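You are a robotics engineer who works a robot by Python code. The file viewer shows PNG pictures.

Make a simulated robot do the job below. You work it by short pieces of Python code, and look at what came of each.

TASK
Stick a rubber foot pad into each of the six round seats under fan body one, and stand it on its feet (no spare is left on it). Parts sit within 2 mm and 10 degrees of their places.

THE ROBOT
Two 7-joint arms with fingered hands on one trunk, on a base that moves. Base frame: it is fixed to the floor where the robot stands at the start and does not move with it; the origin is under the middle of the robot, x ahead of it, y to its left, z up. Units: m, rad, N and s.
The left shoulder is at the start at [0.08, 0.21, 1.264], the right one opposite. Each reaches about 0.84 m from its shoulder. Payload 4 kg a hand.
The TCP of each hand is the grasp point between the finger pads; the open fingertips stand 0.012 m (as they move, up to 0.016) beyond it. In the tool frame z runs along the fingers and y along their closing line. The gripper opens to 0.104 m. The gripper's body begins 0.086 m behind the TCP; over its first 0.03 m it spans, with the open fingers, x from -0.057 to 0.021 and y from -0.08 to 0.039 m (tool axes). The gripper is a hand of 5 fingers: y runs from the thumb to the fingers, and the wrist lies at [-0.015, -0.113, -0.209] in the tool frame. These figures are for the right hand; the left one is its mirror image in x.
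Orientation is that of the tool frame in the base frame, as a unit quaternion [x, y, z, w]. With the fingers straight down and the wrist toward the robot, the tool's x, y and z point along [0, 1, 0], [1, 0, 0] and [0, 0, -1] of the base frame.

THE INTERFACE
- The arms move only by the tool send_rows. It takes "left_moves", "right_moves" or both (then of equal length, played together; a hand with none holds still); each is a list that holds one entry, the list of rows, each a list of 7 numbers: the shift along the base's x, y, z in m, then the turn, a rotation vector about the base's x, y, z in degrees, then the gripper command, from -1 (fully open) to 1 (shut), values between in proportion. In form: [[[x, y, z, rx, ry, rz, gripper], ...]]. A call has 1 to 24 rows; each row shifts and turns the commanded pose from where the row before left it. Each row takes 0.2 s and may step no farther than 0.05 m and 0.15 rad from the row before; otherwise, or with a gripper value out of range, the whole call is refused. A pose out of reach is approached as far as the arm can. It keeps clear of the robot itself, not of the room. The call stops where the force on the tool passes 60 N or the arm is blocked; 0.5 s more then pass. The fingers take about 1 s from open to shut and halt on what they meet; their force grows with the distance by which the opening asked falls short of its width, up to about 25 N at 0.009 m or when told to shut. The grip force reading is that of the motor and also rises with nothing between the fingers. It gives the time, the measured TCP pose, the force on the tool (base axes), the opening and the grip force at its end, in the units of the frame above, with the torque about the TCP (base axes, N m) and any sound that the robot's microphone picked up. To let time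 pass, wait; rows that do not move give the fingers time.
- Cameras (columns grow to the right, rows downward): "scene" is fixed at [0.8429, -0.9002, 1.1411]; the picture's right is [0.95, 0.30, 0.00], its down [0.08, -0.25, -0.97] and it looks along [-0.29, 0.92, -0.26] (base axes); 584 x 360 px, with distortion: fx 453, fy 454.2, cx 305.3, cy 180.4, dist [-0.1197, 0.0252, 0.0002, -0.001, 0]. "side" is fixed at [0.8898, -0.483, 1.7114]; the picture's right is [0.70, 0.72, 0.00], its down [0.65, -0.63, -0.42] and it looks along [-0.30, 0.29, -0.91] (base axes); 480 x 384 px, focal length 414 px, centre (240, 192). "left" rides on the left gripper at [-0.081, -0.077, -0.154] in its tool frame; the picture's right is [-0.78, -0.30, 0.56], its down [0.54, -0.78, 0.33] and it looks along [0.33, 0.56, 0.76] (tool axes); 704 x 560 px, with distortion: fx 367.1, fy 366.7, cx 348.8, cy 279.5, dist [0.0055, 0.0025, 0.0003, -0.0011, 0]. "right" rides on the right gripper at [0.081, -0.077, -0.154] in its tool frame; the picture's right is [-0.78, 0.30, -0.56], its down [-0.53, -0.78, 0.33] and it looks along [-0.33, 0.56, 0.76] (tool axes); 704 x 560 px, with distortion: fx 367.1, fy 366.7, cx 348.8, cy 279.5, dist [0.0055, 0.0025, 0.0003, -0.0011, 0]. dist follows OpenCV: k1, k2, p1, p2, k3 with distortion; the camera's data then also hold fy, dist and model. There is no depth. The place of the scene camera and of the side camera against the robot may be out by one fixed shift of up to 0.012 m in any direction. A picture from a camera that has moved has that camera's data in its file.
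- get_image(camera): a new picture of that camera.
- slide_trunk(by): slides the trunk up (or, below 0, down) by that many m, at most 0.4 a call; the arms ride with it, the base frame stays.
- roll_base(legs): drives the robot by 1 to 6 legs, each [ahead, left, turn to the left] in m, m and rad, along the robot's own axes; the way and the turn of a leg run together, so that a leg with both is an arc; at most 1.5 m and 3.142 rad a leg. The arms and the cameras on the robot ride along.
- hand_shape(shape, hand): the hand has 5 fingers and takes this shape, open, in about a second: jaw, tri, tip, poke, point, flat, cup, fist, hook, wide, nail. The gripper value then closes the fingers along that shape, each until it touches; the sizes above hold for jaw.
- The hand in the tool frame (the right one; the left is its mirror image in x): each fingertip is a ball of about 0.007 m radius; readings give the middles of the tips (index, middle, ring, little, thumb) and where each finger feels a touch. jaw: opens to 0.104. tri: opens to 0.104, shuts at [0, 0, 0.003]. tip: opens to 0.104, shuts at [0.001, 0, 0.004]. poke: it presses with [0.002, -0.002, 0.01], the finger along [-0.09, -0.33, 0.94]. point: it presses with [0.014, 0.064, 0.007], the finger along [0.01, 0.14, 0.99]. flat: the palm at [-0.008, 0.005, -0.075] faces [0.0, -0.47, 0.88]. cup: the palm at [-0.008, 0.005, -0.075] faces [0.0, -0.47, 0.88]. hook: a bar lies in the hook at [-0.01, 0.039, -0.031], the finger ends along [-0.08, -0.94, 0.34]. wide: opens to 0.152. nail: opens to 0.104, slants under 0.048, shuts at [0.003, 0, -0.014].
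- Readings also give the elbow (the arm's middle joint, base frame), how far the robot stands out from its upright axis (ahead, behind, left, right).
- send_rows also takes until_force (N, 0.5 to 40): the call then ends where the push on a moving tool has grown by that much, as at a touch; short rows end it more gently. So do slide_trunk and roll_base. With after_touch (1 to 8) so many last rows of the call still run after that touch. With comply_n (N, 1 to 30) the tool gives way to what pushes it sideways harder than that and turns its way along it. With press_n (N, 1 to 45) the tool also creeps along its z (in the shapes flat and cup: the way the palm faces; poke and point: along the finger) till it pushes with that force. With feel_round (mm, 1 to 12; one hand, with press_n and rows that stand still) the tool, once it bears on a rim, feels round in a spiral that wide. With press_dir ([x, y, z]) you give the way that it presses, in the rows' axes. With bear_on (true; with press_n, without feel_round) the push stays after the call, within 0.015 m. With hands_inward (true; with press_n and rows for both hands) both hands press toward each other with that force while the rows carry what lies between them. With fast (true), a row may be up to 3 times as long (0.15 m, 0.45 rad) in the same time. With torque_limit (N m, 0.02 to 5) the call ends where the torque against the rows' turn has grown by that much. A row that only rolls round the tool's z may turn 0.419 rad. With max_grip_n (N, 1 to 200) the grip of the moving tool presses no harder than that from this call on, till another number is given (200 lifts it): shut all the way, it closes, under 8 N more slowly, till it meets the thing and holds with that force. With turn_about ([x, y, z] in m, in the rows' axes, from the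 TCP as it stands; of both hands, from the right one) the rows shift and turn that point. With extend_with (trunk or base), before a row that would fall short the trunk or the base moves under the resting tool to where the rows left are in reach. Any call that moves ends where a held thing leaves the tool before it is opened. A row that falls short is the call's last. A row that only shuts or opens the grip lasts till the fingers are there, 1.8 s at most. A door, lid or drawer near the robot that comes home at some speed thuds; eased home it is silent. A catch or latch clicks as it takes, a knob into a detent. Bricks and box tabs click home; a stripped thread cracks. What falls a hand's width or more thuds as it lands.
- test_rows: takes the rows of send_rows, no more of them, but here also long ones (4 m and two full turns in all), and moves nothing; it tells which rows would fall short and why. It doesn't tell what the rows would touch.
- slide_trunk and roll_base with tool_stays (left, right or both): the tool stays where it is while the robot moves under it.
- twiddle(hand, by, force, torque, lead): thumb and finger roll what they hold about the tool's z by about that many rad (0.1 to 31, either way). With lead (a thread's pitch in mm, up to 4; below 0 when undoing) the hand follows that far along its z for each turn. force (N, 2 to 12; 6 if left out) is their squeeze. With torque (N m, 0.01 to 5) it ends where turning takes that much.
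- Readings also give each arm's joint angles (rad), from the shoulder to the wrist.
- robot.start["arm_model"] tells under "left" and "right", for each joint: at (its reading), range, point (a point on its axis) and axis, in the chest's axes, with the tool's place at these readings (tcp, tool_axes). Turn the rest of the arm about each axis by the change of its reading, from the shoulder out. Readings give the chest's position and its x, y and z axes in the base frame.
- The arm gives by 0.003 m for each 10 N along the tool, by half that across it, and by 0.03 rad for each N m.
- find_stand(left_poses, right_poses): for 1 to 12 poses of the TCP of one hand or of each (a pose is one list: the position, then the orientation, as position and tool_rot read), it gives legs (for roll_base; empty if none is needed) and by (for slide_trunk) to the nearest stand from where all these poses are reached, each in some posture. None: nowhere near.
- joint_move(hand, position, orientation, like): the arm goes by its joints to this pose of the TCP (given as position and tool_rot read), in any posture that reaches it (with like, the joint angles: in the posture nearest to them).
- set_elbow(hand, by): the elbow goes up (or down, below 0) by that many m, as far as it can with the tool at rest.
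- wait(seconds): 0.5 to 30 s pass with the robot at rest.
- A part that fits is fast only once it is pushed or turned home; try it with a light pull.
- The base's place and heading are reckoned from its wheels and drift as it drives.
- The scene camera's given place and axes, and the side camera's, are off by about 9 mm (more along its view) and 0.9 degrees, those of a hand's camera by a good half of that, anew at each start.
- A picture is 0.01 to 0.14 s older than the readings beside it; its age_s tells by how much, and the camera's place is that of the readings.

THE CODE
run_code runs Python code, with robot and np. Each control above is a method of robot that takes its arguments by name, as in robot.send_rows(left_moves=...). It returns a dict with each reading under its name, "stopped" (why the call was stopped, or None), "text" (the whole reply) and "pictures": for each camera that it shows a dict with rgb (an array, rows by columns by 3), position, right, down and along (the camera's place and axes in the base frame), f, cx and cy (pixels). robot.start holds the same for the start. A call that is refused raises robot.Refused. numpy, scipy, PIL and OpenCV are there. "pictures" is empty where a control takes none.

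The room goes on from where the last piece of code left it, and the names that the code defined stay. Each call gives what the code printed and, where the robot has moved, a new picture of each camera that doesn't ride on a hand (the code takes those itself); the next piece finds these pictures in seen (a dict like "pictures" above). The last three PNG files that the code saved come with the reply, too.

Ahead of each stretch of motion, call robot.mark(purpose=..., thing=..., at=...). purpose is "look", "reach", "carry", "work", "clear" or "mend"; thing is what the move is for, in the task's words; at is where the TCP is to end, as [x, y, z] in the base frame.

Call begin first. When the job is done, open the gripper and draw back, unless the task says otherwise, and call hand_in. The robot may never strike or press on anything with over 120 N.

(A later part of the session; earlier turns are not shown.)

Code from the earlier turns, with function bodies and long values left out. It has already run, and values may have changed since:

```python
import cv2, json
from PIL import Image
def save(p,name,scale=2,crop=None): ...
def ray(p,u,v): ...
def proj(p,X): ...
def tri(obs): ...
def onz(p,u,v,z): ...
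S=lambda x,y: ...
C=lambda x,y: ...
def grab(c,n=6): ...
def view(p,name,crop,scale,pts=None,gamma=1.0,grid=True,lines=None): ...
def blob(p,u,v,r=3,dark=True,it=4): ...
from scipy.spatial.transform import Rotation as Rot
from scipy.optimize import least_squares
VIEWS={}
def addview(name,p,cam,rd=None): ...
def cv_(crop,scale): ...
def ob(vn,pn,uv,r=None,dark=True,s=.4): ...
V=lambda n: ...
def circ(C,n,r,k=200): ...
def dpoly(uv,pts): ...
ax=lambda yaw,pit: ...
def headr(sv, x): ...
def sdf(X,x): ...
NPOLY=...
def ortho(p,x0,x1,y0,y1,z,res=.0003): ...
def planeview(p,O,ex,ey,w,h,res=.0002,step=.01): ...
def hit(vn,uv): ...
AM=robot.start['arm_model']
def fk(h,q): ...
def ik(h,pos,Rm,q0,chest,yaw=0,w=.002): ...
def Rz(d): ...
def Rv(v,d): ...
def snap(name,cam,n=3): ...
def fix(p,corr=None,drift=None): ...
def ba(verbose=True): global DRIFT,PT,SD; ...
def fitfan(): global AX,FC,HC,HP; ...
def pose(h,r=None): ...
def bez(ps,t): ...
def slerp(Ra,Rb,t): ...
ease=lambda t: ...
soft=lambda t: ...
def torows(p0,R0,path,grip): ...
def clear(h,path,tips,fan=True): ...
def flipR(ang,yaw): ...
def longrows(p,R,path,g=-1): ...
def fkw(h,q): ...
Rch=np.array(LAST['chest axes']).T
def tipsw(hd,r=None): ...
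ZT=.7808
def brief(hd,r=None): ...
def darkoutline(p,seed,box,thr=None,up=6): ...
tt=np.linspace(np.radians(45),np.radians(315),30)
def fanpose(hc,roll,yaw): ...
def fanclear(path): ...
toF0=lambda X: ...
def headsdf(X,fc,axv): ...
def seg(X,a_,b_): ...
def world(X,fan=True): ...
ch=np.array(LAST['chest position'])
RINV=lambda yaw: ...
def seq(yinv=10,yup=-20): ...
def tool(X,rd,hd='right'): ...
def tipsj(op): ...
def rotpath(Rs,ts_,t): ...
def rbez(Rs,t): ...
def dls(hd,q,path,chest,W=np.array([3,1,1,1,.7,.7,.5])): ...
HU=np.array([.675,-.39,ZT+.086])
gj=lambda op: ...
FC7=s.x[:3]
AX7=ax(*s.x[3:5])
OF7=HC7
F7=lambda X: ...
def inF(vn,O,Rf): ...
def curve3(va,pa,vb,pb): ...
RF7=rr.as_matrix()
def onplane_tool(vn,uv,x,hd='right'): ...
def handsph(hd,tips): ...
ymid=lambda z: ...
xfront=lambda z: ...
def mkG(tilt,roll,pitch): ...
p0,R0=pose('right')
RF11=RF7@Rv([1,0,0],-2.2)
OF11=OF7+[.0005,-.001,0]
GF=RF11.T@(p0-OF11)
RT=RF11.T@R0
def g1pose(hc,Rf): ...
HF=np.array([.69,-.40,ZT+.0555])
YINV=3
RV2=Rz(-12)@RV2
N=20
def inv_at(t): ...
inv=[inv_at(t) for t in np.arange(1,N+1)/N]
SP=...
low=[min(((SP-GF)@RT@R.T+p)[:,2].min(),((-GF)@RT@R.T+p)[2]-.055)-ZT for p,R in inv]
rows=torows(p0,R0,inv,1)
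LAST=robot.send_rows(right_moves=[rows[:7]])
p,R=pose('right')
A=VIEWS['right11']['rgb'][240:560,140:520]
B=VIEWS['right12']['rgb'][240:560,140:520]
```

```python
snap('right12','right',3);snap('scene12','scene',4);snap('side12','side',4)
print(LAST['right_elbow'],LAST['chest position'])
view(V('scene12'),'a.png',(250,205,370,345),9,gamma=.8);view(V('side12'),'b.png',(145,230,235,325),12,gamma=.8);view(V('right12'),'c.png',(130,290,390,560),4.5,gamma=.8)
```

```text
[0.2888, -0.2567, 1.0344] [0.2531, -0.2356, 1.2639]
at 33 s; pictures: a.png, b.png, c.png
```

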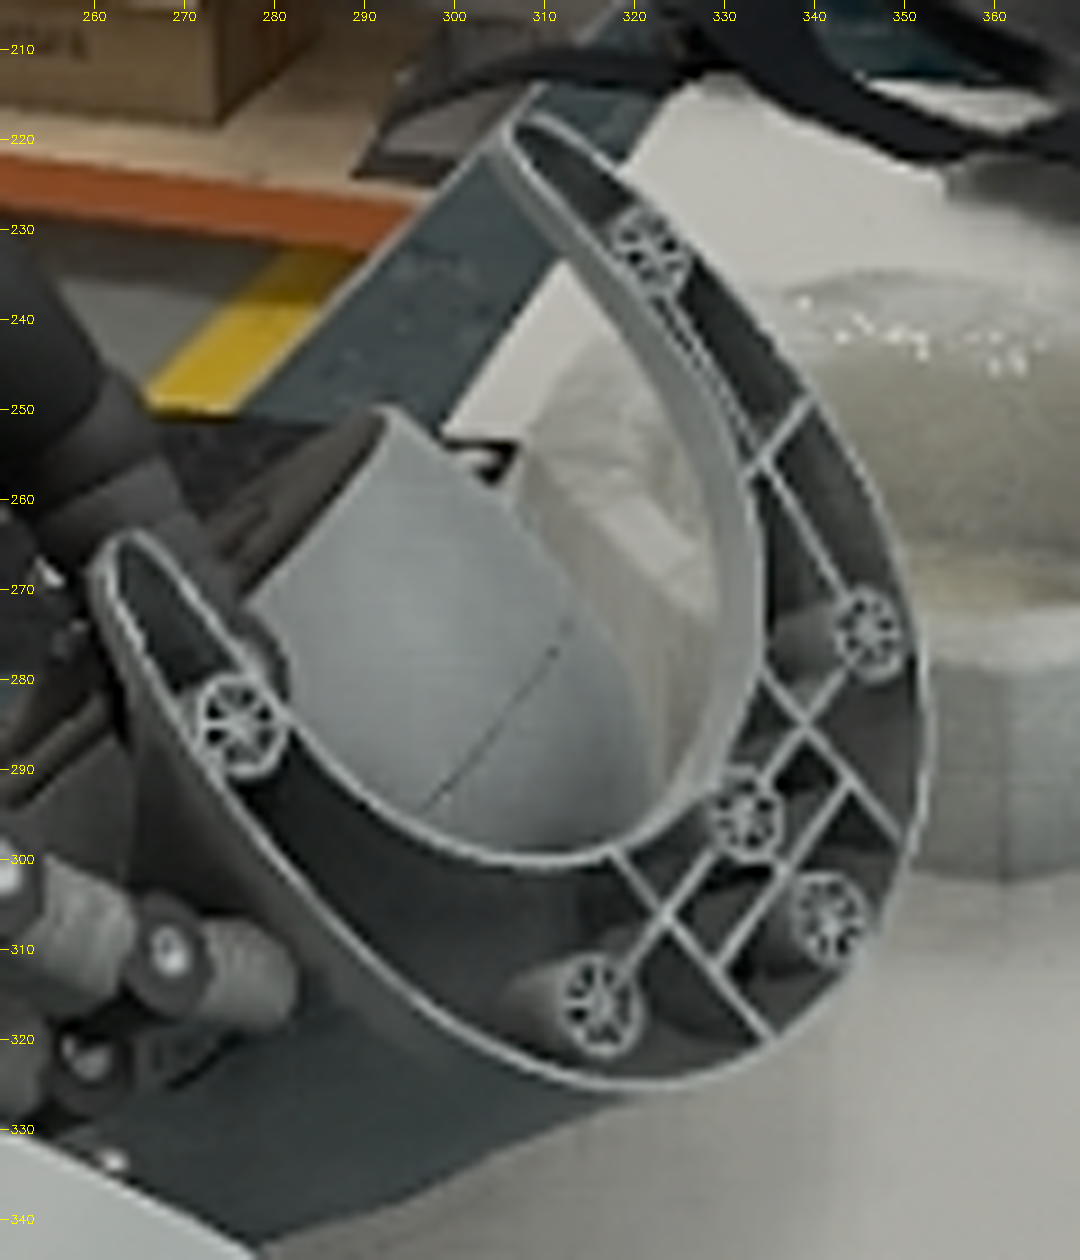

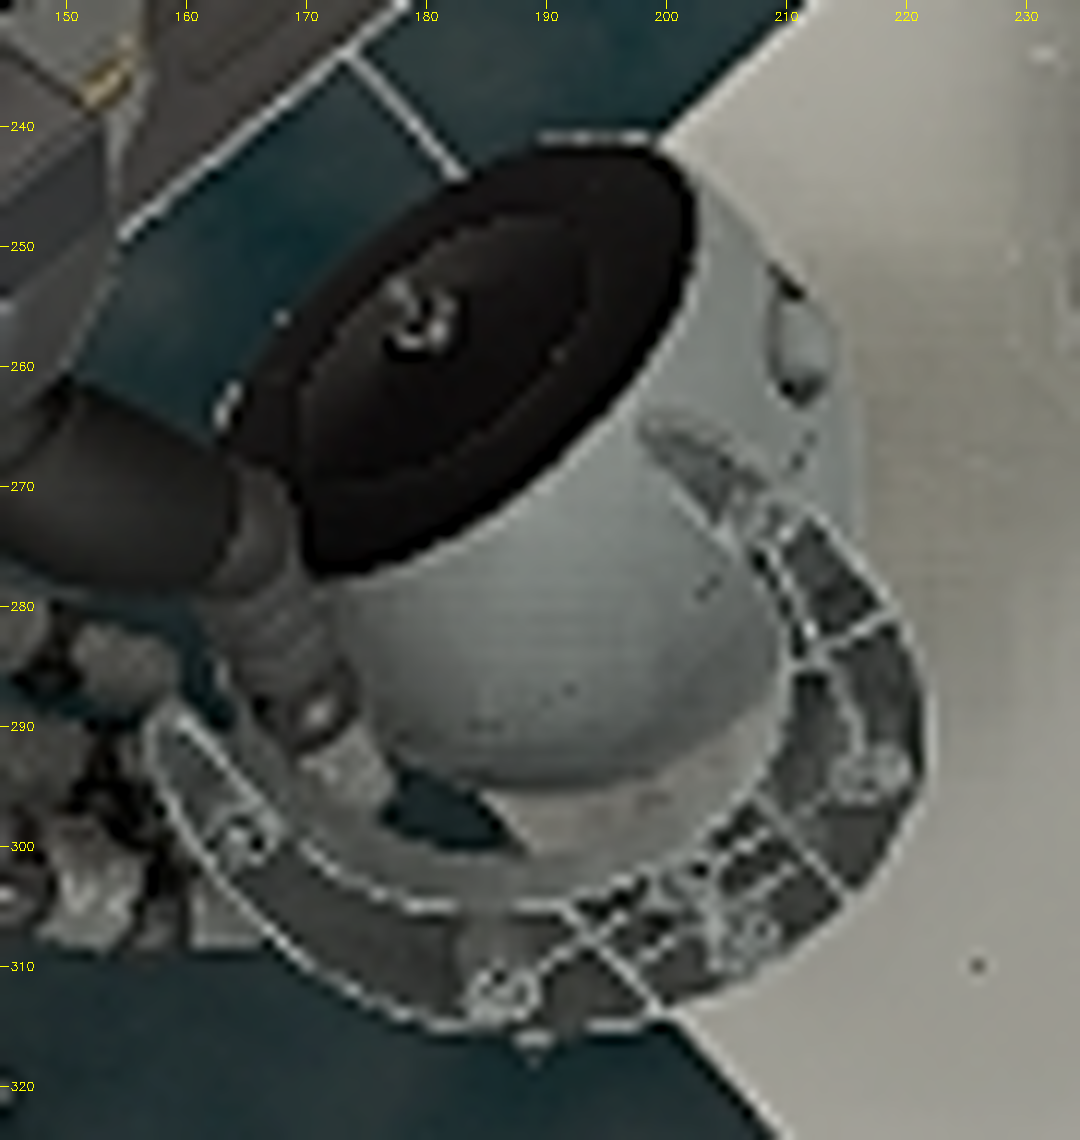

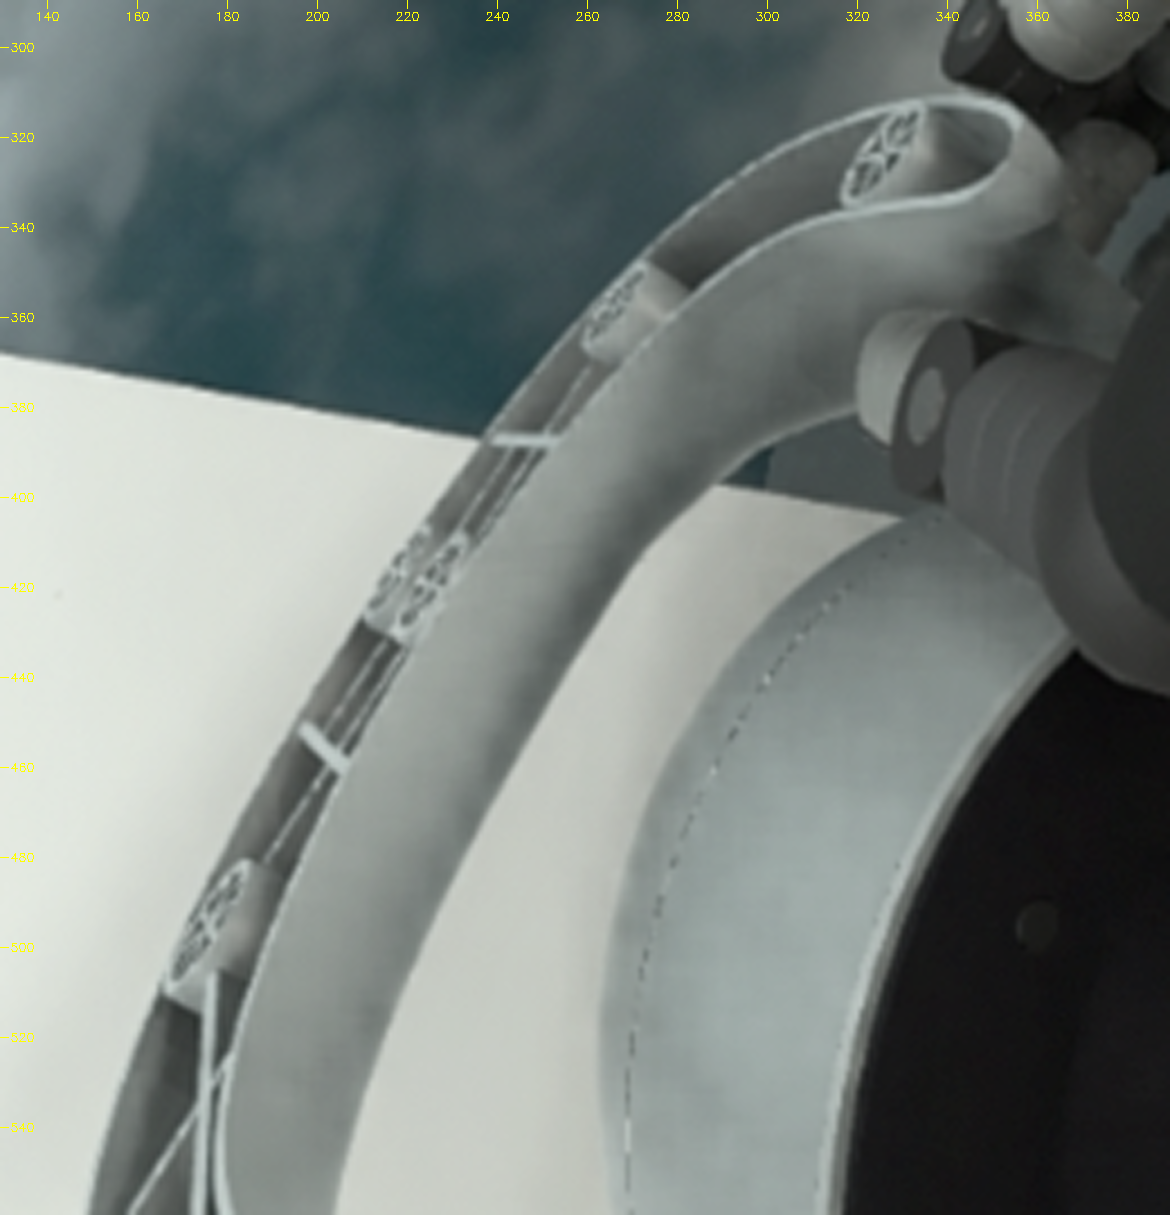

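```python
sA=cv_((250,205),9);sB=cv_((145,230),12);sC=cv_((130,290),4.5)
seatpx={'R1':[(239,724),(243,840),(884,157)],'R2':[(600,1004),(502,994),(614,311)],'M1':[(744,813),(684,892),(432,588)],'M2':[(828,920),(741,942),(399,572)],'L2':[(869,634),(872,773),(207,926)],'L1':[(648,252),(757,510),None]}
W={}
for k,q in seatpx.items():
    obs=[(V('scene12'),*sA(*q[0])),(V('side12'),*sB(*q[1]))]+([(V('right12'),*sC(*q[2]))] if q[2] else [])
    W[k],e=tri(obs);print(k,W[k],e)
SN=list(W);X=np.array([W[k] for k in SN]);c_=X.mean(0);n_=np.linalg.svd(X-c_)[2][2];n_*=np.sign(n_[2]);print('normal',n_,(X-c_)@n_)
zF=-n_;yF=(W['L1']-W['R1'])+(W['L2']-W['R2']);yF-=zF*(yF@zF);yF/=np.linalg.norm(yF);xF=np.cross(yF,zF);RF12=np.c_[xF,yF,zF]
print((X-c_)@RF12)
f12={'side12':[sB(*q) for q in [(600,145),(680,170),(697,230),(670,330),(590,440),(480,520),(360,575),(305,560),(480,185)]],'right12':[sC(*q) for q in [(1075,655),(1000,735),(930,860),(880,1000),(852,1130),(847,1200)]],'scene12':[sA(*q) for q in [(383,420),(372,460),(320,525),(255,590)]]}
s=least_squares(lambda x:np.concatenate([dpoly(proj(V(v),circ(x[:3],ax(x[3],x[4]),.0505)),f12[v]) for v in f12]),[.64,-.42,.86,-2.9,.8],x_scale=.01,loss='soft_l1');print(s.x,np.abs(s.fun).max())
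AX12=ax(*s.x[3:5]);HC12=s.x[:3]-.0326*AX12;print('HC',HC12,(HC12-c_)@RF12,'axis in F',AX12@RF12)
p,R=pose('right');print('tool axes in F\n',RF12.T@R,'\nwas\n',RT);print('rotation in hand (tool axes)',np.degrees(Rot.from_matrix(R.T@RF12@RT).as_rotvec()))
print('TCP in F',(p-HC12)@RF12,GF)
```

```text
R1 [ 0.6909 -0.4971  0.895 ] [0.0007, 0.0, 0.0007]
R2 [ 0.7308 -0.4823  0.8555] [0.0006, 0.0009, 0.0012]
M1 [ 0.7409 -0.4499  0.8656] [0.0005, 0.001, 0.0012]
M2 [ 0.7518 -0.4487  0.8517] [0.0009, 0.0012, 0.0012]
L2 [ 0.7503 -0.4165  0.8762] [0.0009, 0.0007, 0.0011]
L1 [ 0.7155 -0.4056  0.9224] [0.0008, 0.0008]
normal [ 0.709  -0.3788  0.5948] [ 0.0004 -0.0005  0.0005 -0.0006  0.0008 -0.0005]
[[ 0.0409 -0.0488 -0.0004]
 [-0.0157 -0.0359  0.0005]
 [-0.0163 -0.0005 -0.0005]
 [-0.034  -0.0005  0.0006]
 [-0.016   0.0358 -0.0008]
 [ 0.0411  0.0498  0.0005]]
[ 0.644  -0.4183  0.858  -3.1575  0.8197] 2.058026560904776
HC [ 0.6662 -0.4186  0.8342] [0.0077 0.0003 0.083 ] axis in F [0.9978 0.0392 0.0531]
tool axes in F
 [[-0.0108 -0.1215 -0.9925]
 [ 0.0926 -0.9884  0.12  ]
 [-0.9956 -0.0906  0.022 ]] 
was
 [[ 0.1159  0.0061 -0.9932]
 [ 0.233  -0.9723  0.0212]
 [-0.9656 -0.2338 -0.1141]]
rotation in hand (tool axes) [-6.8735  6.7793 -8.6548]
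TCP in F [ 0.0148 -0.0536 -0.0615] [ 0.0168 -0.0519 -0.0654]
at 33 s; pictures: none, as the robot has not moved
```

```python
SEAT={k:(W[k]-HC12)@RF12 for k in SN}
for k in SN:SEAT[k][2]=-.084
OF12=HC12+RF12@[0,0,.001]
p0,R0=pose('right');GF=RF12.T@(p0-OF12);RT=RF12.T@R0
HF=np.array([.685,-.405,ZT+.0565])
for YINV in (-8,5):
    N=12
    inv=[g1pose(bez([OF12,OF12+[.005,.004,.004],HF+[0,0,.002],HF],t),rbez([RF12,Rz(-6)@slerp(RF12,RINV(YINV),.5),RINV(YINV)],soft(t))) for t in np.arange(1,N+1)/N]
    print(YINV,robot.test_rows(right_moves=[longrows(p0,R0,inv,1)])['text'].splitlines()[0])
    for sg in (-1,1):
        up=[g1pose(HF+(HU-HF)*t+[0,0,.05*np.sin(np.pi*t)],Rz(YINV+(-10-YINV)*t)@Rv([1,0,0],sg*180*t)@RINV(0)) for t in np.arange(1,9)/8]
        print('  ',sg,robot.test_rows(right_moves=[longrows(p0,R0,inv+up,1)])['text'].splitlines()[0])
    for q,e,el in dls('right',LAST['right_joint angles'],inv[2::3],ch):print('   ',q.round(2),round(e,4),el.round(2))
```

```text
-8 every row is in reach
   -1 right hand would fall short: row 12, 16, 17, 18, 19, 20 (row 12: joint 1, 3, 5 at its end (1 is at the shoulder); short by 0.004 m and 0.052 rad; another posture of the arm reaches the last pose; with extend_with the robot looks for a place from which the rows are in reach)
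   1 right hand would fall short: row 12, 13, 14, 15, 16, 17, 18, 19, 20 (row 12: joint 1, 3, 5 at its end (1 is at the shoulder); short by 0.004 m and 0.052 rad; another posture of the arm reaches the last pose; with extend_with the robot looks for a place from which the rows are in reach)
    [-1.75  0.83  2.24  1.92  2.21  0.51 -1.42] 0.0 [ 0.28 -0.22  1.07]
    [-1.85  0.91  2.41  1.82  0.92  0.2  -0.05] 0.0006 [ 0.25 -0.21  1.09]
    [-1.85  0.9   2.53  1.63 -0.21  0.53  1.15] 0.0 [ 0.25 -0.21  1.09]
    [-1.85  0.83  2.55  1.47 -0.32  0.81  1.3 ] 0.0146 [ 0.26 -0.23  1.07]
5 right hand would fall short: row 9, 10, 11 (row 9: joint 1, 3 at its end (1 is at the shoulder); short by 0.003 m and 0.087 rad; another posture of the arm reaches the last pose; with extend_with the robot looks for a place from which the rows are in reach)
   -1 right hand would fall short: row 9, 10, 11, 12, 13, 14, 15, 16, 17, 18, 19, 20 (row 9: joint 1, 3 at its end (1 is at the shoulder); short by 0.005 m and 0.105 rad; another posture of the arm reaches the last pose; with extend_with the robot looks for a place from which the rows are in reach)
   1 right hand would fall short: row 9, 10, 11, 12, 13, 14, 15, 16, 17, 18, 19, 20 (row 9: joint 1, 3 at its end (1 is at the shoulder); short by 0.005 m and 0.105 rad; another posture of the arm reaches the last pose; with extend_with the robot looks for a place from which the rows are in reach)
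    [-1.75  0.81  2.26  1.93  2.36  0.52 -1.55] 0.0 [ 0.27 -0.23  1.07]
    [-1.83  0.89  2.47  1.85  2.5   0.01 -1.63] 0.0 [ 0.26 -0.21  1.09]
    [-1.85  0.85  2.55  1.68  2.37 -0.47 -1.42] 0.0328 [ 0.26 -0.22  1.08]
    [-1.85  0.77  2.55  1.54  2.38 -0.77 -1.39] 0.0654 [ 0.26 -0.24  1.06]
at 33 s; pictures: scene, side
```

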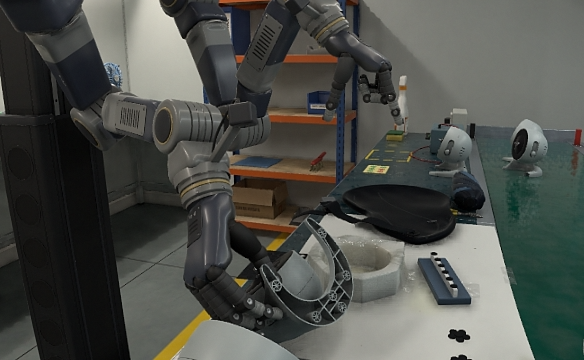

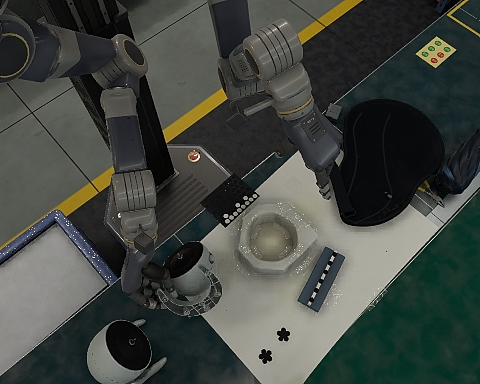

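```python
def selfmotion(hd,q,sg,n=60,step=.08):
    q=np.array(q,float);p,R,_,_=fk(hd,q);rg=np.array(AM[hd]['range']);out=[];prev=None
    for i in range(n):
        pc,Rc,pts,axs=fk(hd,q);J=np.r_[np.cross(axs,pc-pts).T,.2*axs.T];nv=np.linalg.svd(J)[2][-1]
        if prev is None: nv*=np.sign(nv[0])*sg
        else: nv*=np.sign(nv@prev)
        prev=nv;q=q+step*nv
        for it in range(3):
            pc,Rc,pts,axs=fk(hd,q);J=np.r_[np.cross(axs,pc-pts).T,.2*axs.T];q=q+np.linalg.pinv(J)@np.r_[p-pc,.2*Rot.from_matrix(R@Rc.T).as_rotvec()]
        out.append((q.copy(),Rch@pts[3]+ch,bool(((q<rg[:,0])|(q>rg[:,1])).any())))
    return out
for sg in (1,-1):
    print(sg)
    for q,el,bad in selfmotion('right',LAST['right_joint angles'],sg,70)[2::5]:print(q.round(2),el.round(3),bad)
```

```text
1
[-1.58  0.78  2.12  1.93  2.39  0.79 -1.7 ] [ 0.311 -0.227  1.058] False
[-1.42  0.97  2.17  1.93  2.43  0.64 -1.96] [ 0.352 -0.192  1.105] False
[-1.29  1.13  2.24  1.93  2.53  0.51 -2.25] [ 0.394 -0.176  1.148] False
[-1.17  1.26  2.31  1.93  2.69  0.43 -2.55] [ 0.43  -0.174  1.184] False
[-1.08  1.35  2.38  1.93  2.89  0.38 -2.87] [ 0.459 -0.18   1.212] True
[-0.99  1.43  2.45  1.93  3.1   0.37 -3.18] [ 0.484 -0.19   1.236] True
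[-0.9   1.5   2.51  1.93  3.31  0.37 -3.49] [ 0.508 -0.205  1.257] True
[-0.8   1.56  2.59  1.93  3.51  0.41 -3.8 ] [ 0.532 -0.225  1.279] True
[-0.67  1.63  2.7   1.93  3.69  0.47 -4.1 ] [ 0.558 -0.255  1.3  ] True
[-0.51  1.7   2.84  1.93  3.82  0.57 -4.39] [ 0.585 -0.299  1.32 ] True
[-0.31  1.74  3.01  1.93  3.88  0.71 -4.65] [ 0.607 -0.357  1.334] True
[-0.09  1.75  3.2   1.93  3.89  0.85 -4.88] [ 0.619 -0.424  1.337] True
[ 0.14  1.71  3.39  1.93  3.86  1.01 -5.09] [ 0.619 -0.494  1.326] True
[ 0.36  1.63  3.58  1.93  3.79  1.16 -5.29] [ 0.603 -0.562  1.301] True
-1
[-1.82  0.54  2.11  1.93  2.41  0.98 -1.43] [ 0.273 -0.292  1.011] False
[-2.08  0.36  2.2   1.93  2.47  1.12 -1.25] [ 0.258 -0.35   0.988] True
[-2.38  0.26  2.39  1.93  2.51  1.2  -1.13] [ 0.254 -0.392  0.978] True
[-2.68  0.21  2.62  1.93  2.55  1.25 -1.05] [ 0.254 -0.419  0.974] True
[-2.98  0.18  2.87  1.93  2.58  1.28 -1.  ] [ 0.255 -0.439  0.972] True
[-3.28  0.18  3.13  1.93  2.6   1.31 -0.95] [ 0.257 -0.455  0.972] True
[-3.58  0.18  3.39  1.93  2.63  1.34 -0.9 ] [ 0.26  -0.472  0.972] True
[-3.88  0.21  3.64  1.93  2.66  1.37 -0.84] [ 0.264 -0.491  0.974] True
[-4.19  0.26  3.88  1.93  2.7   1.41 -0.77] [ 0.271 -0.516  0.977] True
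[-4.49  0.35  4.07  1.93  2.78  1.46 -0.64] [ 0.286 -0.554  0.987] True
[-4.74  0.52  4.17  1.93  2.9   1.52 -0.46] [ 0.315 -0.604  1.008] True
[-4.95  0.72  4.18  1.93  3.05  1.55 -0.23] [ 0.358 -0.649  1.045] True
[-5.12  0.92  4.13  1.93  3.22  1.56  0.01] [ 0.409 -0.678  1.092] True
[-5.29  1.12  4.04  1.93  3.38  1.52  0.25] [ 0.464 -0.686  1.144] True
at 33 s; pictures: none, as the robot has not moved
```

```python
q0=np.array(LAST['right_joint angles']);ch=np.array(LAST['chest position']);Rch=np.array(LAST['chest axes']).T
def fanlow(p,R):
    hc=(-GF)@RT@R.T+p;return min(((SP-GF)@RT@R.T+p)[:,2].min(),hc[2]-.0545)-ZT,hc
print('now',fanlow(*fkw('right',q0)[:2]),fanlow(*pose('right')))
for HFx,YINV in [(.685,0),(.72,0),(.72,-15)]:
  HF=np.array([HFx,-.41,ZT+.062]);pt,Rt=g1pose(HF,RINV(YINV))
  for seed in ([-1.3,-.35,.4,1.33,1.44,1.55,.46],[-.5,-.3,.2,1.4,1.2,1.2,.4],[-1.8,-.1,1.2,1.4,1.4,1.2,.4]):
    q1,e,pts=ik('right',pt,Rt,np.array(seed),ch,-.01)
    jp=[fkw('right',q0+(q1-q0)*t)[:2] for t in np.linspace(0,1,11)]
    print(HFx,YINV,q1.round(2),pts[3].round(2),'low',np.round([fanlow(*x)[0] for x in jp],3),'mid',fanlow(*jp[5])[1].round(3))
for HFx,YINV in [(.76,-10),(.77,0),(.78,-20)]:
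    HF=np.array([HFx,-.41,ZT+.0565]);N=12
    inv=[g1pose(bez([OF12,OF12+[.06,.004,.004],HF+[0,0,.002],HF],t),rbez([RF12,Rz(-6)@slerp(RF12,RINV(YINV),.5),RINV(YINV)],soft(t))) for t in np.arange(1,N+1)/N]
    print(HFx,YINV,robot.test_rows(right_moves=[longrows(p0,R0,inv,1)])['text'].splitlines()[0])
    o=dls('right',q0,inv,ch)
    for q,e,el in o[2::3]:print('   ',q.round(2),round(e,4),el.round(2))
    for q,el,bad in selfmotion('right',o[-1][0],-1,40)[2::6]:print('      sm',q.round(2),el.round(3),bad)
```

```text
now (np.float64(-0.0016010662710852497), array([ 0.6631, -0.4173,  0.8337])) (np.float64(-0.0016818644094350743), array([ 0.6655, -0.4182,  0.8336]))
0.685 0 [-1.27 -0.48  0.34  1.54  1.63  1.43  0.41] [ 0.28 -0.59  1.01] low [-0.002  0.022  0.042  0.057  0.067  0.07   0.068  0.059  0.045  0.027
  0.006] mid [ 0.784 -0.426  0.906]
0.685 0 [-0.57 -0.42  0.02  1.54  1.3   1.13  0.44] [ 0.21 -0.52  1.  ] low [-0.002  0.031  0.062  0.088  0.107  0.115  0.112  0.097  0.071  0.039
  0.006] mid [ 0.808 -0.509  0.95 ]
0.685 0 [-1.52 -0.53  0.42  1.54  1.77  1.57  0.42] [ 0.31 -0.61  1.01] low [-0.002  0.019  0.036  0.047  0.054  0.054  0.05   0.042  0.031  0.019
  0.006] mid [ 0.769 -0.396  0.889]
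0.72 0 [-1.28 -0.4   0.47  1.48  1.6   1.32  0.38] [ 0.28 -0.57  1.  ] low [-0.002  0.018  0.036  0.05   0.059  0.064  0.063  0.056  0.044  0.027
  0.006] mid [ 0.789 -0.431  0.899]
0.72 0 [-0.57 -0.33  0.09  1.48  1.31  1.06  0.41] [ 0.23 -0.51  0.99] low [-0.002  0.028  0.057  0.082  0.101  0.11   0.109  0.096  0.072  0.04
  0.006] mid [ 0.815 -0.503  0.945]
0.72 0 [-1.55 -0.47  0.57  1.48  1.75  1.45  0.4 ] [ 0.31 -0.6   1.  ] low [-0.002  0.015  0.029  0.039  0.045  0.046  0.044  0.038  0.03   0.019
  0.006] mid [ 0.774 -0.403  0.882]
0.72 -15 [-1.24 -0.21  0.44  1.39  1.62  1.57  0.28] [ 0.29 -0.52  0.97] low [-0.002  0.012  0.022  0.029  0.033  0.033  0.031  0.027  0.021  0.015
  0.006] mid [ 0.769 -0.41   0.869]
0.72 -15 [-0.59 -0.18 -0.05  1.39  1.47  1.44  0.29] [ 0.27 -0.49  0.97] low [-0.002  0.023  0.044  0.06   0.07   0.074  0.07   0.06   0.045  0.027
  0.006] mid [ 0.802 -0.457  0.909]
0.72 -15 [-1.68 -0.28  0.71  1.39  1.78  1.69  0.3 ] [ 0.33 -0.54  0.98] low [-0.002  0.006  0.01   0.011  0.009  0.007  0.003  0.001  0.001  0.003
  0.006] mid [ 0.741 -0.381  0.842]
0.76 -10 every row is in reach
    [-1.7   0.68  2.07  1.82  2.14  0.67 -1.26] 0.0 [ 0.29 -0.25  1.04]
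    [-1.76  0.72  2.14  1.68  1.4   0.41 -0.47] 0.0 [ 0.27 -0.25  1.04]
    [-1.85  0.62  2.17  1.49  0.64  0.57  0.42] 0.0 [ 0.26 -0.27  1.03]
    [-1.85  0.55  2.18  1.32  0.34  0.77  0.77] 0.0 [ 0.27 -0.29  1.01]
      sm [-1.94  0.48  2.16  1.32  0.51  0.8   0.67] [ 0.26  -0.312  1.004] True
      sm [-2.17  0.34  2.15  1.32  0.85  0.91  0.49] [ 0.253 -0.363  0.985] True
      sm [-2.5   0.22  2.27  1.32  1.1   1.04  0.39] [ 0.257 -0.411  0.974] True
      sm [-2.87  0.16  2.52  1.32  1.24  1.12  0.35] [ 0.265 -0.44   0.97 ] True
      sm [-3.24  0.13  2.81  1.32  1.32  1.18  0.33] [ 0.272 -0.457  0.969] True
      sm [-3.6   0.12  3.11  1.32  1.38  1.22  0.32] [ 0.279 -0.471  0.969] True
      sm [-3.97  0.13  3.41  1.32  1.44  1.27  0.31] [ 0.286 -0.483  0.969] True
0.77 0 every row is in reach
    [-1.7   0.66  2.07  1.83  2.22  0.66 -1.34] 0.0 [ 0.29 -0.26  1.03]
    [-1.72  0.72  2.17  1.7   1.61  0.26 -0.71] 0.0 [ 0.28 -0.24  1.05]
    [-1.85  0.57  2.23  1.52  0.46  0.37  0.61] 0.0001 [ 0.27 -0.28  1.02]
    [-1.85  0.5   2.25  1.36  0.05  0.59  1.06] 0.0 [ 0.27 -0.3   1.01]
      sm [-1.94  0.45  2.25  1.36  0.23  0.6   0.94] [ 0.264 -0.319  0.999] True
      sm [-2.17  0.34  2.29  1.36  0.57  0.66  0.73] [ 0.253 -0.36   0.986] True
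      sm [-2.48  0.25  2.43  1.36  0.84  0.74  0.58] [ 0.25  -0.4    0.977] True
      sm [-2.83  0.2   2.66  1.36  1.02  0.82  0.5 ] [ 0.253 -0.431  0.973] True
      sm [-3.2   0.17  2.93  1.36  1.14  0.88  0.45] [ 0.258 -0.454  0.972] True
      sm [-3.57  0.17  3.22  1.36  1.24  0.94  0.42] [ 0.264 -0.473  0.972] True
      sm [-3.94  0.18  3.5   1.36  1.33  1.    0.4 ] [ 0.272 -0.493  0.973] True
0.78 -20 every row is in reach
    [-1.69  0.68  2.03  1.81  2.05  0.71 -1.17] 0.0 [ 0.29 -0.25  1.04]
    [-1.75  0.66  2.01  1.62  1.38  0.62 -0.4 ] 0.0 [ 0.28 -0.26  1.03]
    [-1.79  0.51  1.9   1.37  0.98  0.87  0.18] 0.0 [ 0.28 -0.3   1.  ]
    [-1.75  0.38  1.73  1.18  0.89  1.11  0.41] 0.0 [ 0.29 -0.34  0.99]
      sm [-1.78  0.28  1.62  1.18  1.05  1.18  0.36] [ 0.293 -0.367  0.976] False
      sm [-1.7   0.13  1.31  1.18  1.31  1.33  0.29] [ 0.306 -0.415  0.966] False
      sm [-1.42  0.07  0.94  1.18  1.4   1.39  0.28] [ 0.314 -0.434  0.964] False
      sm [-1.11  0.05  0.59  1.18  1.44  1.42  0.28] [ 0.318 -0.442  0.964] False
      sm [-0.78  0.04  0.24  1.18  1.47  1.43  0.27] [ 0.321 -0.447  0.964] False
      sm [-0.45  0.04 -0.11  1.18  1.49  1.45  0.27] [ 0.323 -0.451  0.964] False
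      sm [-0.12  0.05 -0.46  1.18  1.51  1.46  0.27] [ 0.326 -0.455  0.964] False
at 33 s; pictures: scene, side
```

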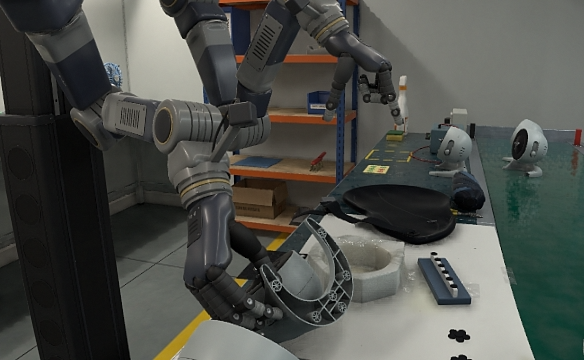

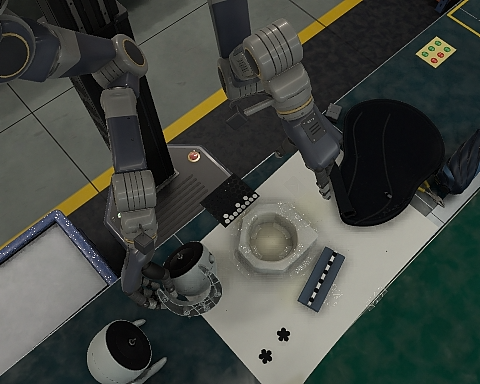

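```python
YINV=-12;HF=np.array([.715,-.415,ZT+.062]);pt,Rt=g1pose(HF,RINV(YINV))
q1,e,pts=ik('right',pt,Rt,np.array([-1.62,-.3,.66,1.4,1.75,1.65,.3]),ch,-.01)
jp=[fkw('right',q0+(q1-q0)*t)[:2] for t in np.linspace(0,1,21)]
print(q1,e,np.round([fanlow(*x)[0] for x in jp],3));hcs=np.array([fanlow(*x)[1] for x in jp]);print(hcs[::4])
print('head to nest',min(seg(hcs*[1,1,0],NPOLY[i]*[1,1,0]+[.003,-.005,0],NPOLY[i+1]*[1,1,0]+[.003,-.005,0]).min() for i in range(7))-.055,clear('right',jp,LAST['right_fingertips'],False))
robot.mark(purpose="carry",thing="fan body one",at=pt.tolist())
LAST=robot.joint_move(hand='right',position=pt.tolist(),orientation=Rot.from_matrix(Rt).as_quat().tolist(),like=q1.tolist());brief('right')
snap('right13','right',3);snap('scene13','scene',4);snap('side13','side',4)
view(V('scene13'),'a.png',(240,200,400,350),7,gamma=.8);view(V('side13'),'b.png',(160,220,260,320),11,gamma=.8);view(V('right13'),'c.png',(100,260,500,560),3,gamma=.8)
```

```text
[-1.6086 -0.3369  0.6269  1.4277  1.7814  1.6528  0.3231] 2.8164728830892557e-06 [-0.002  0.004  0.009  0.014  0.017  0.019  0.021  0.022  0.022  0.021
  0.02   0.018  0.016  0.015  0.013  0.011  0.01   0.008  0.008  0.007
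  0.006]
[[ 0.6631 -0.4173  0.8337]
 [ 0.7165 -0.4004  0.8523]
 [ 0.7447 -0.3894  0.8569]
 [ 0.753  -0.39    0.8517]
 [ 0.7436 -0.4007  0.845 ]
 [ 0.7141 -0.4149  0.8418]]
head to nest 0.021669609310218364 {'bench': (0.0582, 0, 20), 'nest': (0.1114, 17, 46), 'sheet': (0.0742, 20, 49), 'fan2': (0.0469, 0, 10), 'fan2feet': (0.0749, 0, 20)}
t 36.0 stop None {'position': [0.6898, -0.4648, 0.9042], 'tool_rot': [0.717, -0.001, 0.695, 0.059], 'wrist_force': [0.1, 0.2, -3.5], 'ft_torque': [-0.15, 0.07, -0.01], 'opening': 0.0113, 'grip_force': 24.7, 'fingertips': [[0.0053, 0.011, 0.0032], [-0.0122, 0.0119, 0.0029], [-0.0283, 0.0111, 0.0001], [-0.0421, 0.0102, -0.0116], [-0.0012, -0.0126, 0.0018]], 'touch': [[0.0045, 0.0063, 0.003], [-0.0119, 0.0072, 0.0024], [-0.0287, 0.0068, 0.0018], None, [-0.0001, -0.0085, 0.0023]], 'joint angles': [-1.478, -0.314, 0.553, 1.436, 1.73, 1.607, 0.316]} {}
at 36 s; pictures: scene, side, a.png, b.png, c.png
```

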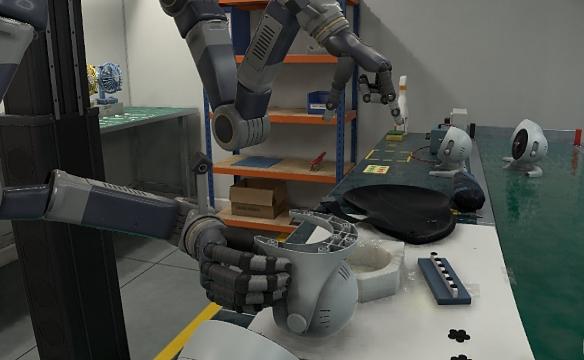

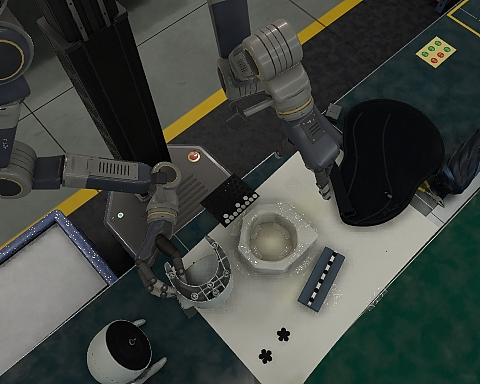

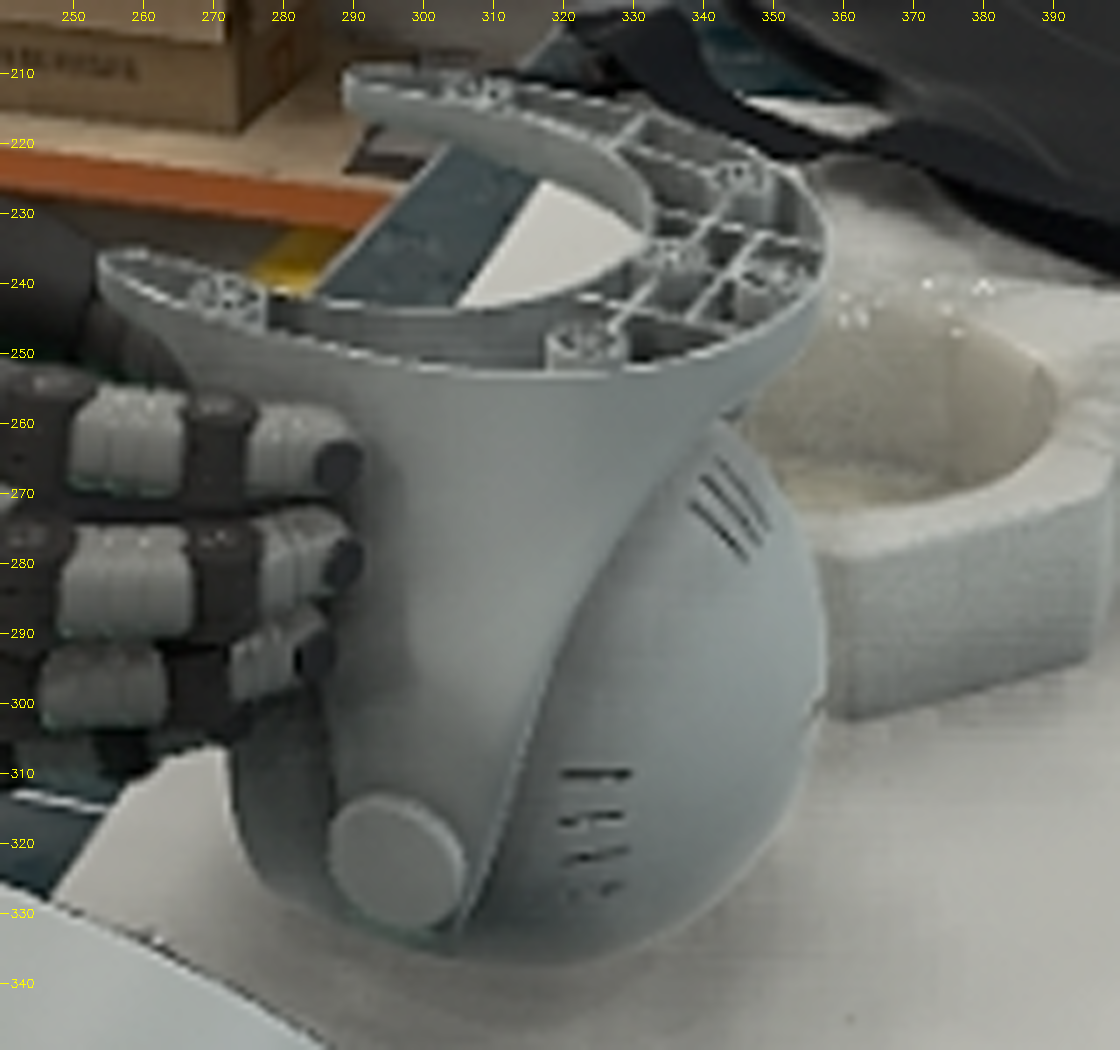

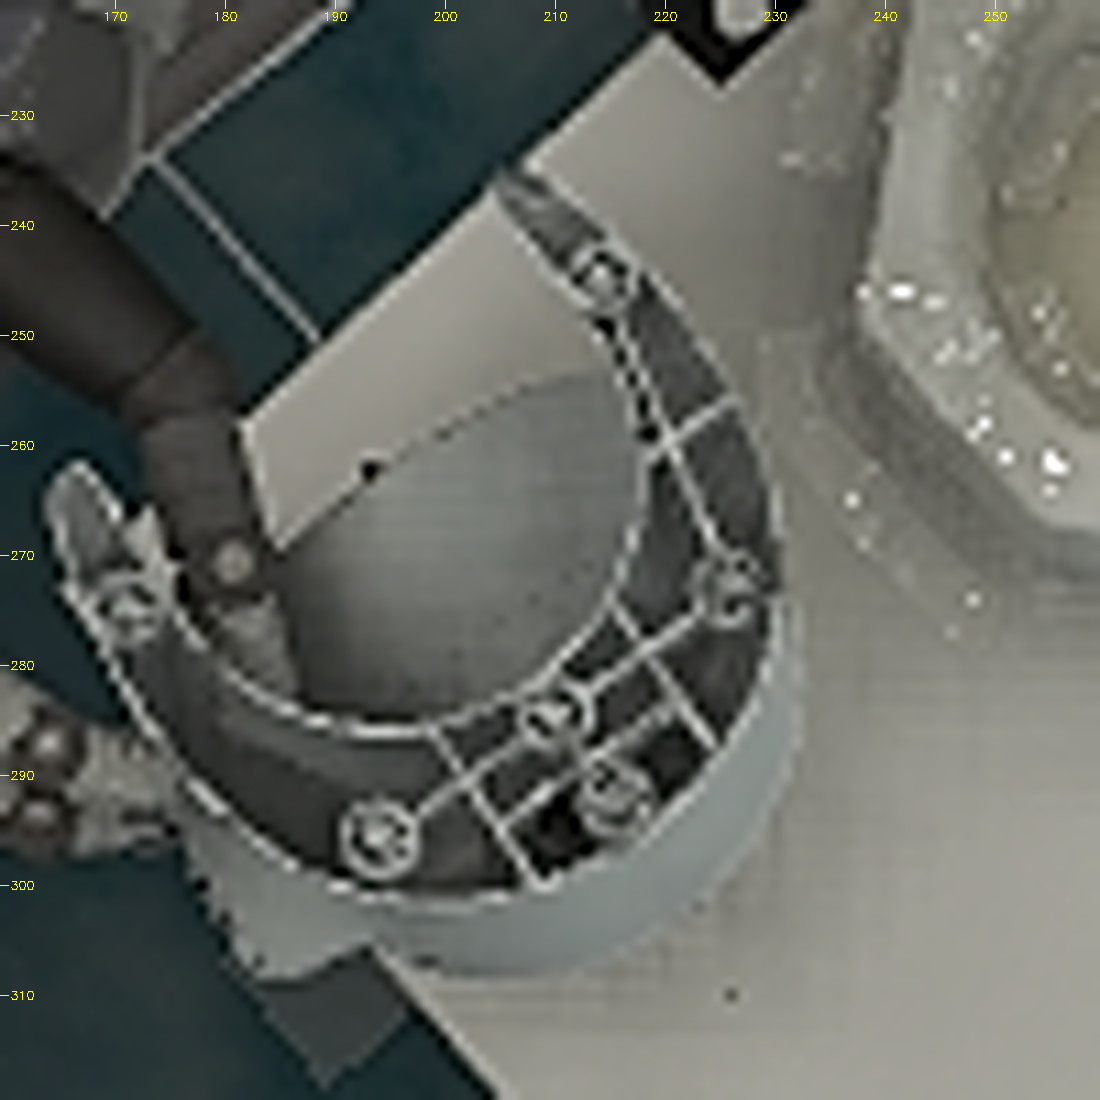

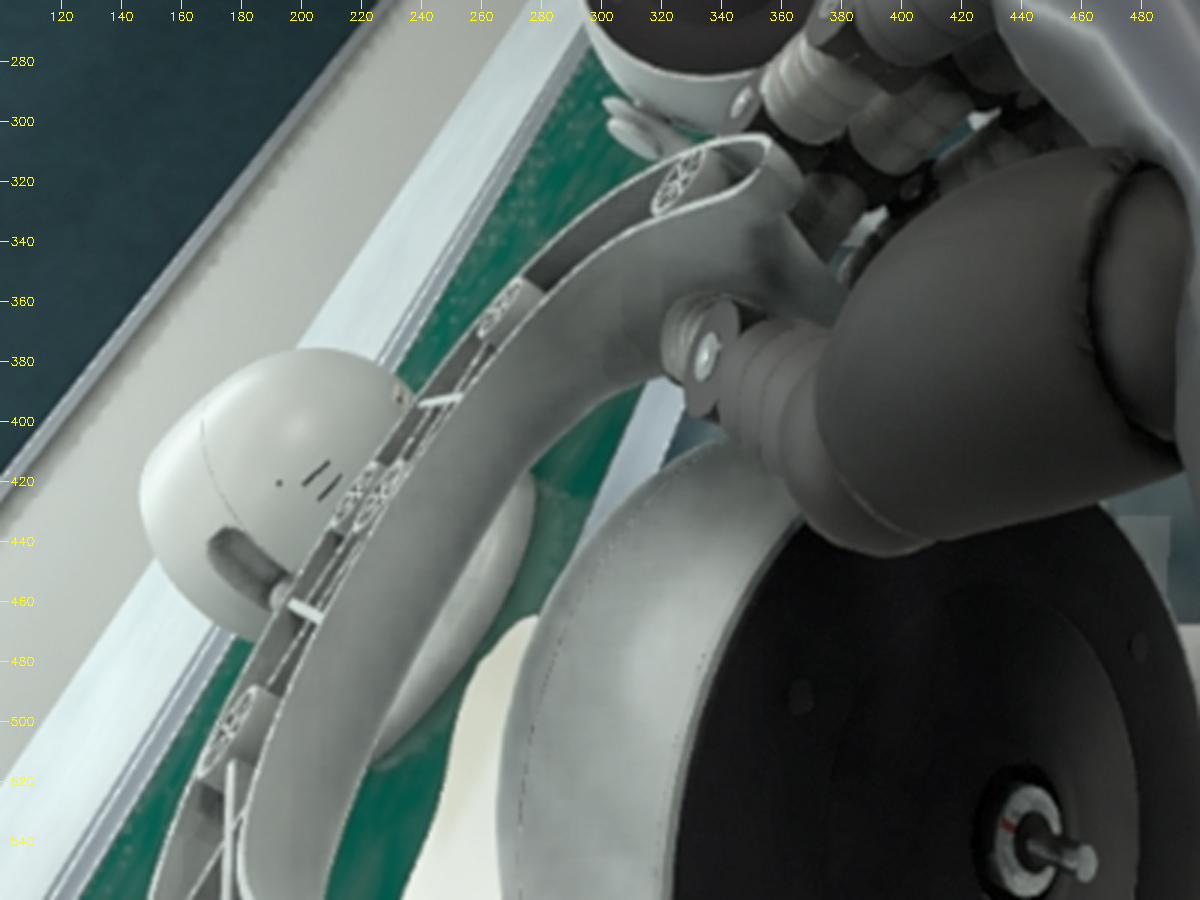

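```python
from scipy.ndimage import map_coordinates, gaussian_filter
def fitpose(obs,O,Rf,verbose=True,prior=None):
    # obs: list of (viewname,seat,u,v,sigma)
    def res(x):
        R_=Rot.from_rotvec(x[3:]).as_matrix()@Rf;out=[]
        for vn,k,u,v,sg in obs: out.append((proj(VC[vn],O+x[:3]+R_@SEAT[k])[0]-[u,v])/sg)
        return np.concatenate(out)
    VC={o[0]:V(o[0]) for o in obs}
    s=least_squares(res,np.zeros(6),x_scale=[.001]*3+[.02]*3,loss='soft_l1',f_scale=2)
    if verbose:print('pose res px',{vn:np.sqrt(np.mean([(s.fun[2*i:2*i+2]*o[4])**2 for i,o in enumerate(obs) if o[0]==vn])).round(2) for vn in VC})
    return O+s.x[:3],Rot.from_rotvec(s.x[3:]).as_matrix()@Rf
def rect(p,Cc,ex,ey,w=.01,res=.0002):
    us=np.arange(-w,w+res/2,res);U,W_=np.meshgrid(us,us)
    uv=proj(p,np.array(Cc)+U.ravel()[:,None]*ex+W_.ravel()[:,None]*ey).astype(np.float32)
    return cv2.remap(p['rgb'].astype(np.float32).mean(2),uv[:,0].reshape(U.shape),uv[:,1].reshape(U.shape),cv2.INTER_CUBIC),us
RSEAT=.0052
def findseat(vn,O,Rf,k,search=.003,dark=False):
    p=V(vn);Cc=O+Rf@SEAT[k];im,us=rect(p,Cc,Rf[:,0],Rf[:,1],.012)
    t_=np.arange(-.007,.00701,.0002);r_=np.hypot(*np.meshgrid(t_,t_))
    if dark: tm=np.clip((r_-.005)/.0004,-1,1)*(r_<.0066)
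    else: tm=(np.exp(-((r_-RSEAT)/.0007)**2)+.7*np.exp(-(r_/.0013)**2)-.5*np.exp(-((r_-.0033)/.0008)**2)-.6*np.exp(-((r_-.0068)/.0006)**2))*(r_<.0072)
    cc=cv2.matchTemplate(im,tm.astype(np.float32),cv2.TM_CCOEFF_NORMED);o_=(np.arange(cc.shape[0])-cc.shape[0]//2)*.0002
    cc2=np.where(np.hypot(*np.meshgrid(o_,o_))<=search,cc,-1);j,i=np.unravel_index(cc2.argmax(),cc.shape)
    sub=lambda a_,b_,c_:0 if (a_-2*b_+c_)==0 else np.clip(.5*(a_-c_)/(a_-2*b_+c_),-1,1)
    dx=o_[i]+.0002*sub(*cc[j,i-1:i+2]);dy=o_[j]+.0002*sub(*cc[j-1:j+2,i])
    return proj(p,Cc+dx*Rf[:,0]+dy*Rf[:,1])[0],float(cc[j,i]),np.array([dx,dy])
sA=cv_((240,200),7);sB=cv_((160,220),11);sC=cv_((100,260),3)
px={'R1':[(229,297),(131,608),(679,181)],'R2':[(586,341),(378,838),(500,311)],'M1':[(673,256),(558,714),(380,497)],'M2':[(771,274),(613,798),(357,496)],'L2':[(736,177),(729,587),(227,730)],'L1':[(476,92),(603,274),None]}
obs=[]
for k,q in px.items():
    obs+=[('scene13',k,*sA(*q[0]),.5),('side13',k,*sB(*q[1]),.4)]+([('right13',k,*sC(*q[2]),1.)] if q[2] else [])
OF,RF=fitpose(obs,HF,RINV(YINV));print(OF,RF)
for k in SN:print(k,OF+RF@SEAT[k],[(lambda r:(round(r[1],2),(r[2]*1000).round(1)))(findseat(vn,OF,RF,k)) for vn in('side13','scene13')])
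p,R=pose('right');print('rotation in hand',np.degrees(Rot.from_matrix(R.T@RF@RT).as_rotvec()),'TCP in F',(p-OF)@RF,GF)
print('tilt',np.degrees(Rot.from_matrix(RF@RINV(YINV).T).as_rotvec()))
```

```text
pose res px {'scene13': np.float64(0.46), 'side13': np.float64(0.37), 'right13': np.float64(1.27)}
[ 0.7082 -0.4105  0.8428] [[-0.9902  0.1294 -0.0517]
 [ 0.1274  0.991   0.0409]
 [ 0.0565  0.0339 -0.9978]]
R1 [ 0.6733 -0.4584  0.9268] [(0.29, array([ 1.8, -1.3])), (0.31, array([ 0.2, -1.2]))]
R2 [ 0.731  -0.4528  0.9241] [(0.47, array([ 0.3, -1. ])), (0.36, array([-0. , -1.8]))]
M1 [ 0.7361 -0.4177  0.9253] [(0.37, array([ 0.1, -0.6])), (0.2, array([-0.4, -0.9]))]
M2 [ 0.7536 -0.42    0.9243] [(0.42, array([ 0.2, -1. ])), (0.22, array([-0.1, -1.5]))]
L2 [ 0.7405 -0.3818  0.9265] [(0.29, array([-0.1, -1.5])), (0.27, array([-0.5, -1.8]))]
L1 [ 0.6858 -0.3606  0.9302] [(0.35, array([-0.4, -0.8])), (0.27, array([-0.8, -1.6]))]
rotation in hand [ 4.7123 -2.3486  1.6632] TCP in F [ 0.0147 -0.0541 -0.0625] [ 0.0148 -0.0536 -0.0625]
tilt [2.4629 2.8664 4.613 ]
at 36 s; pictures: none, as the robot has not moved
```

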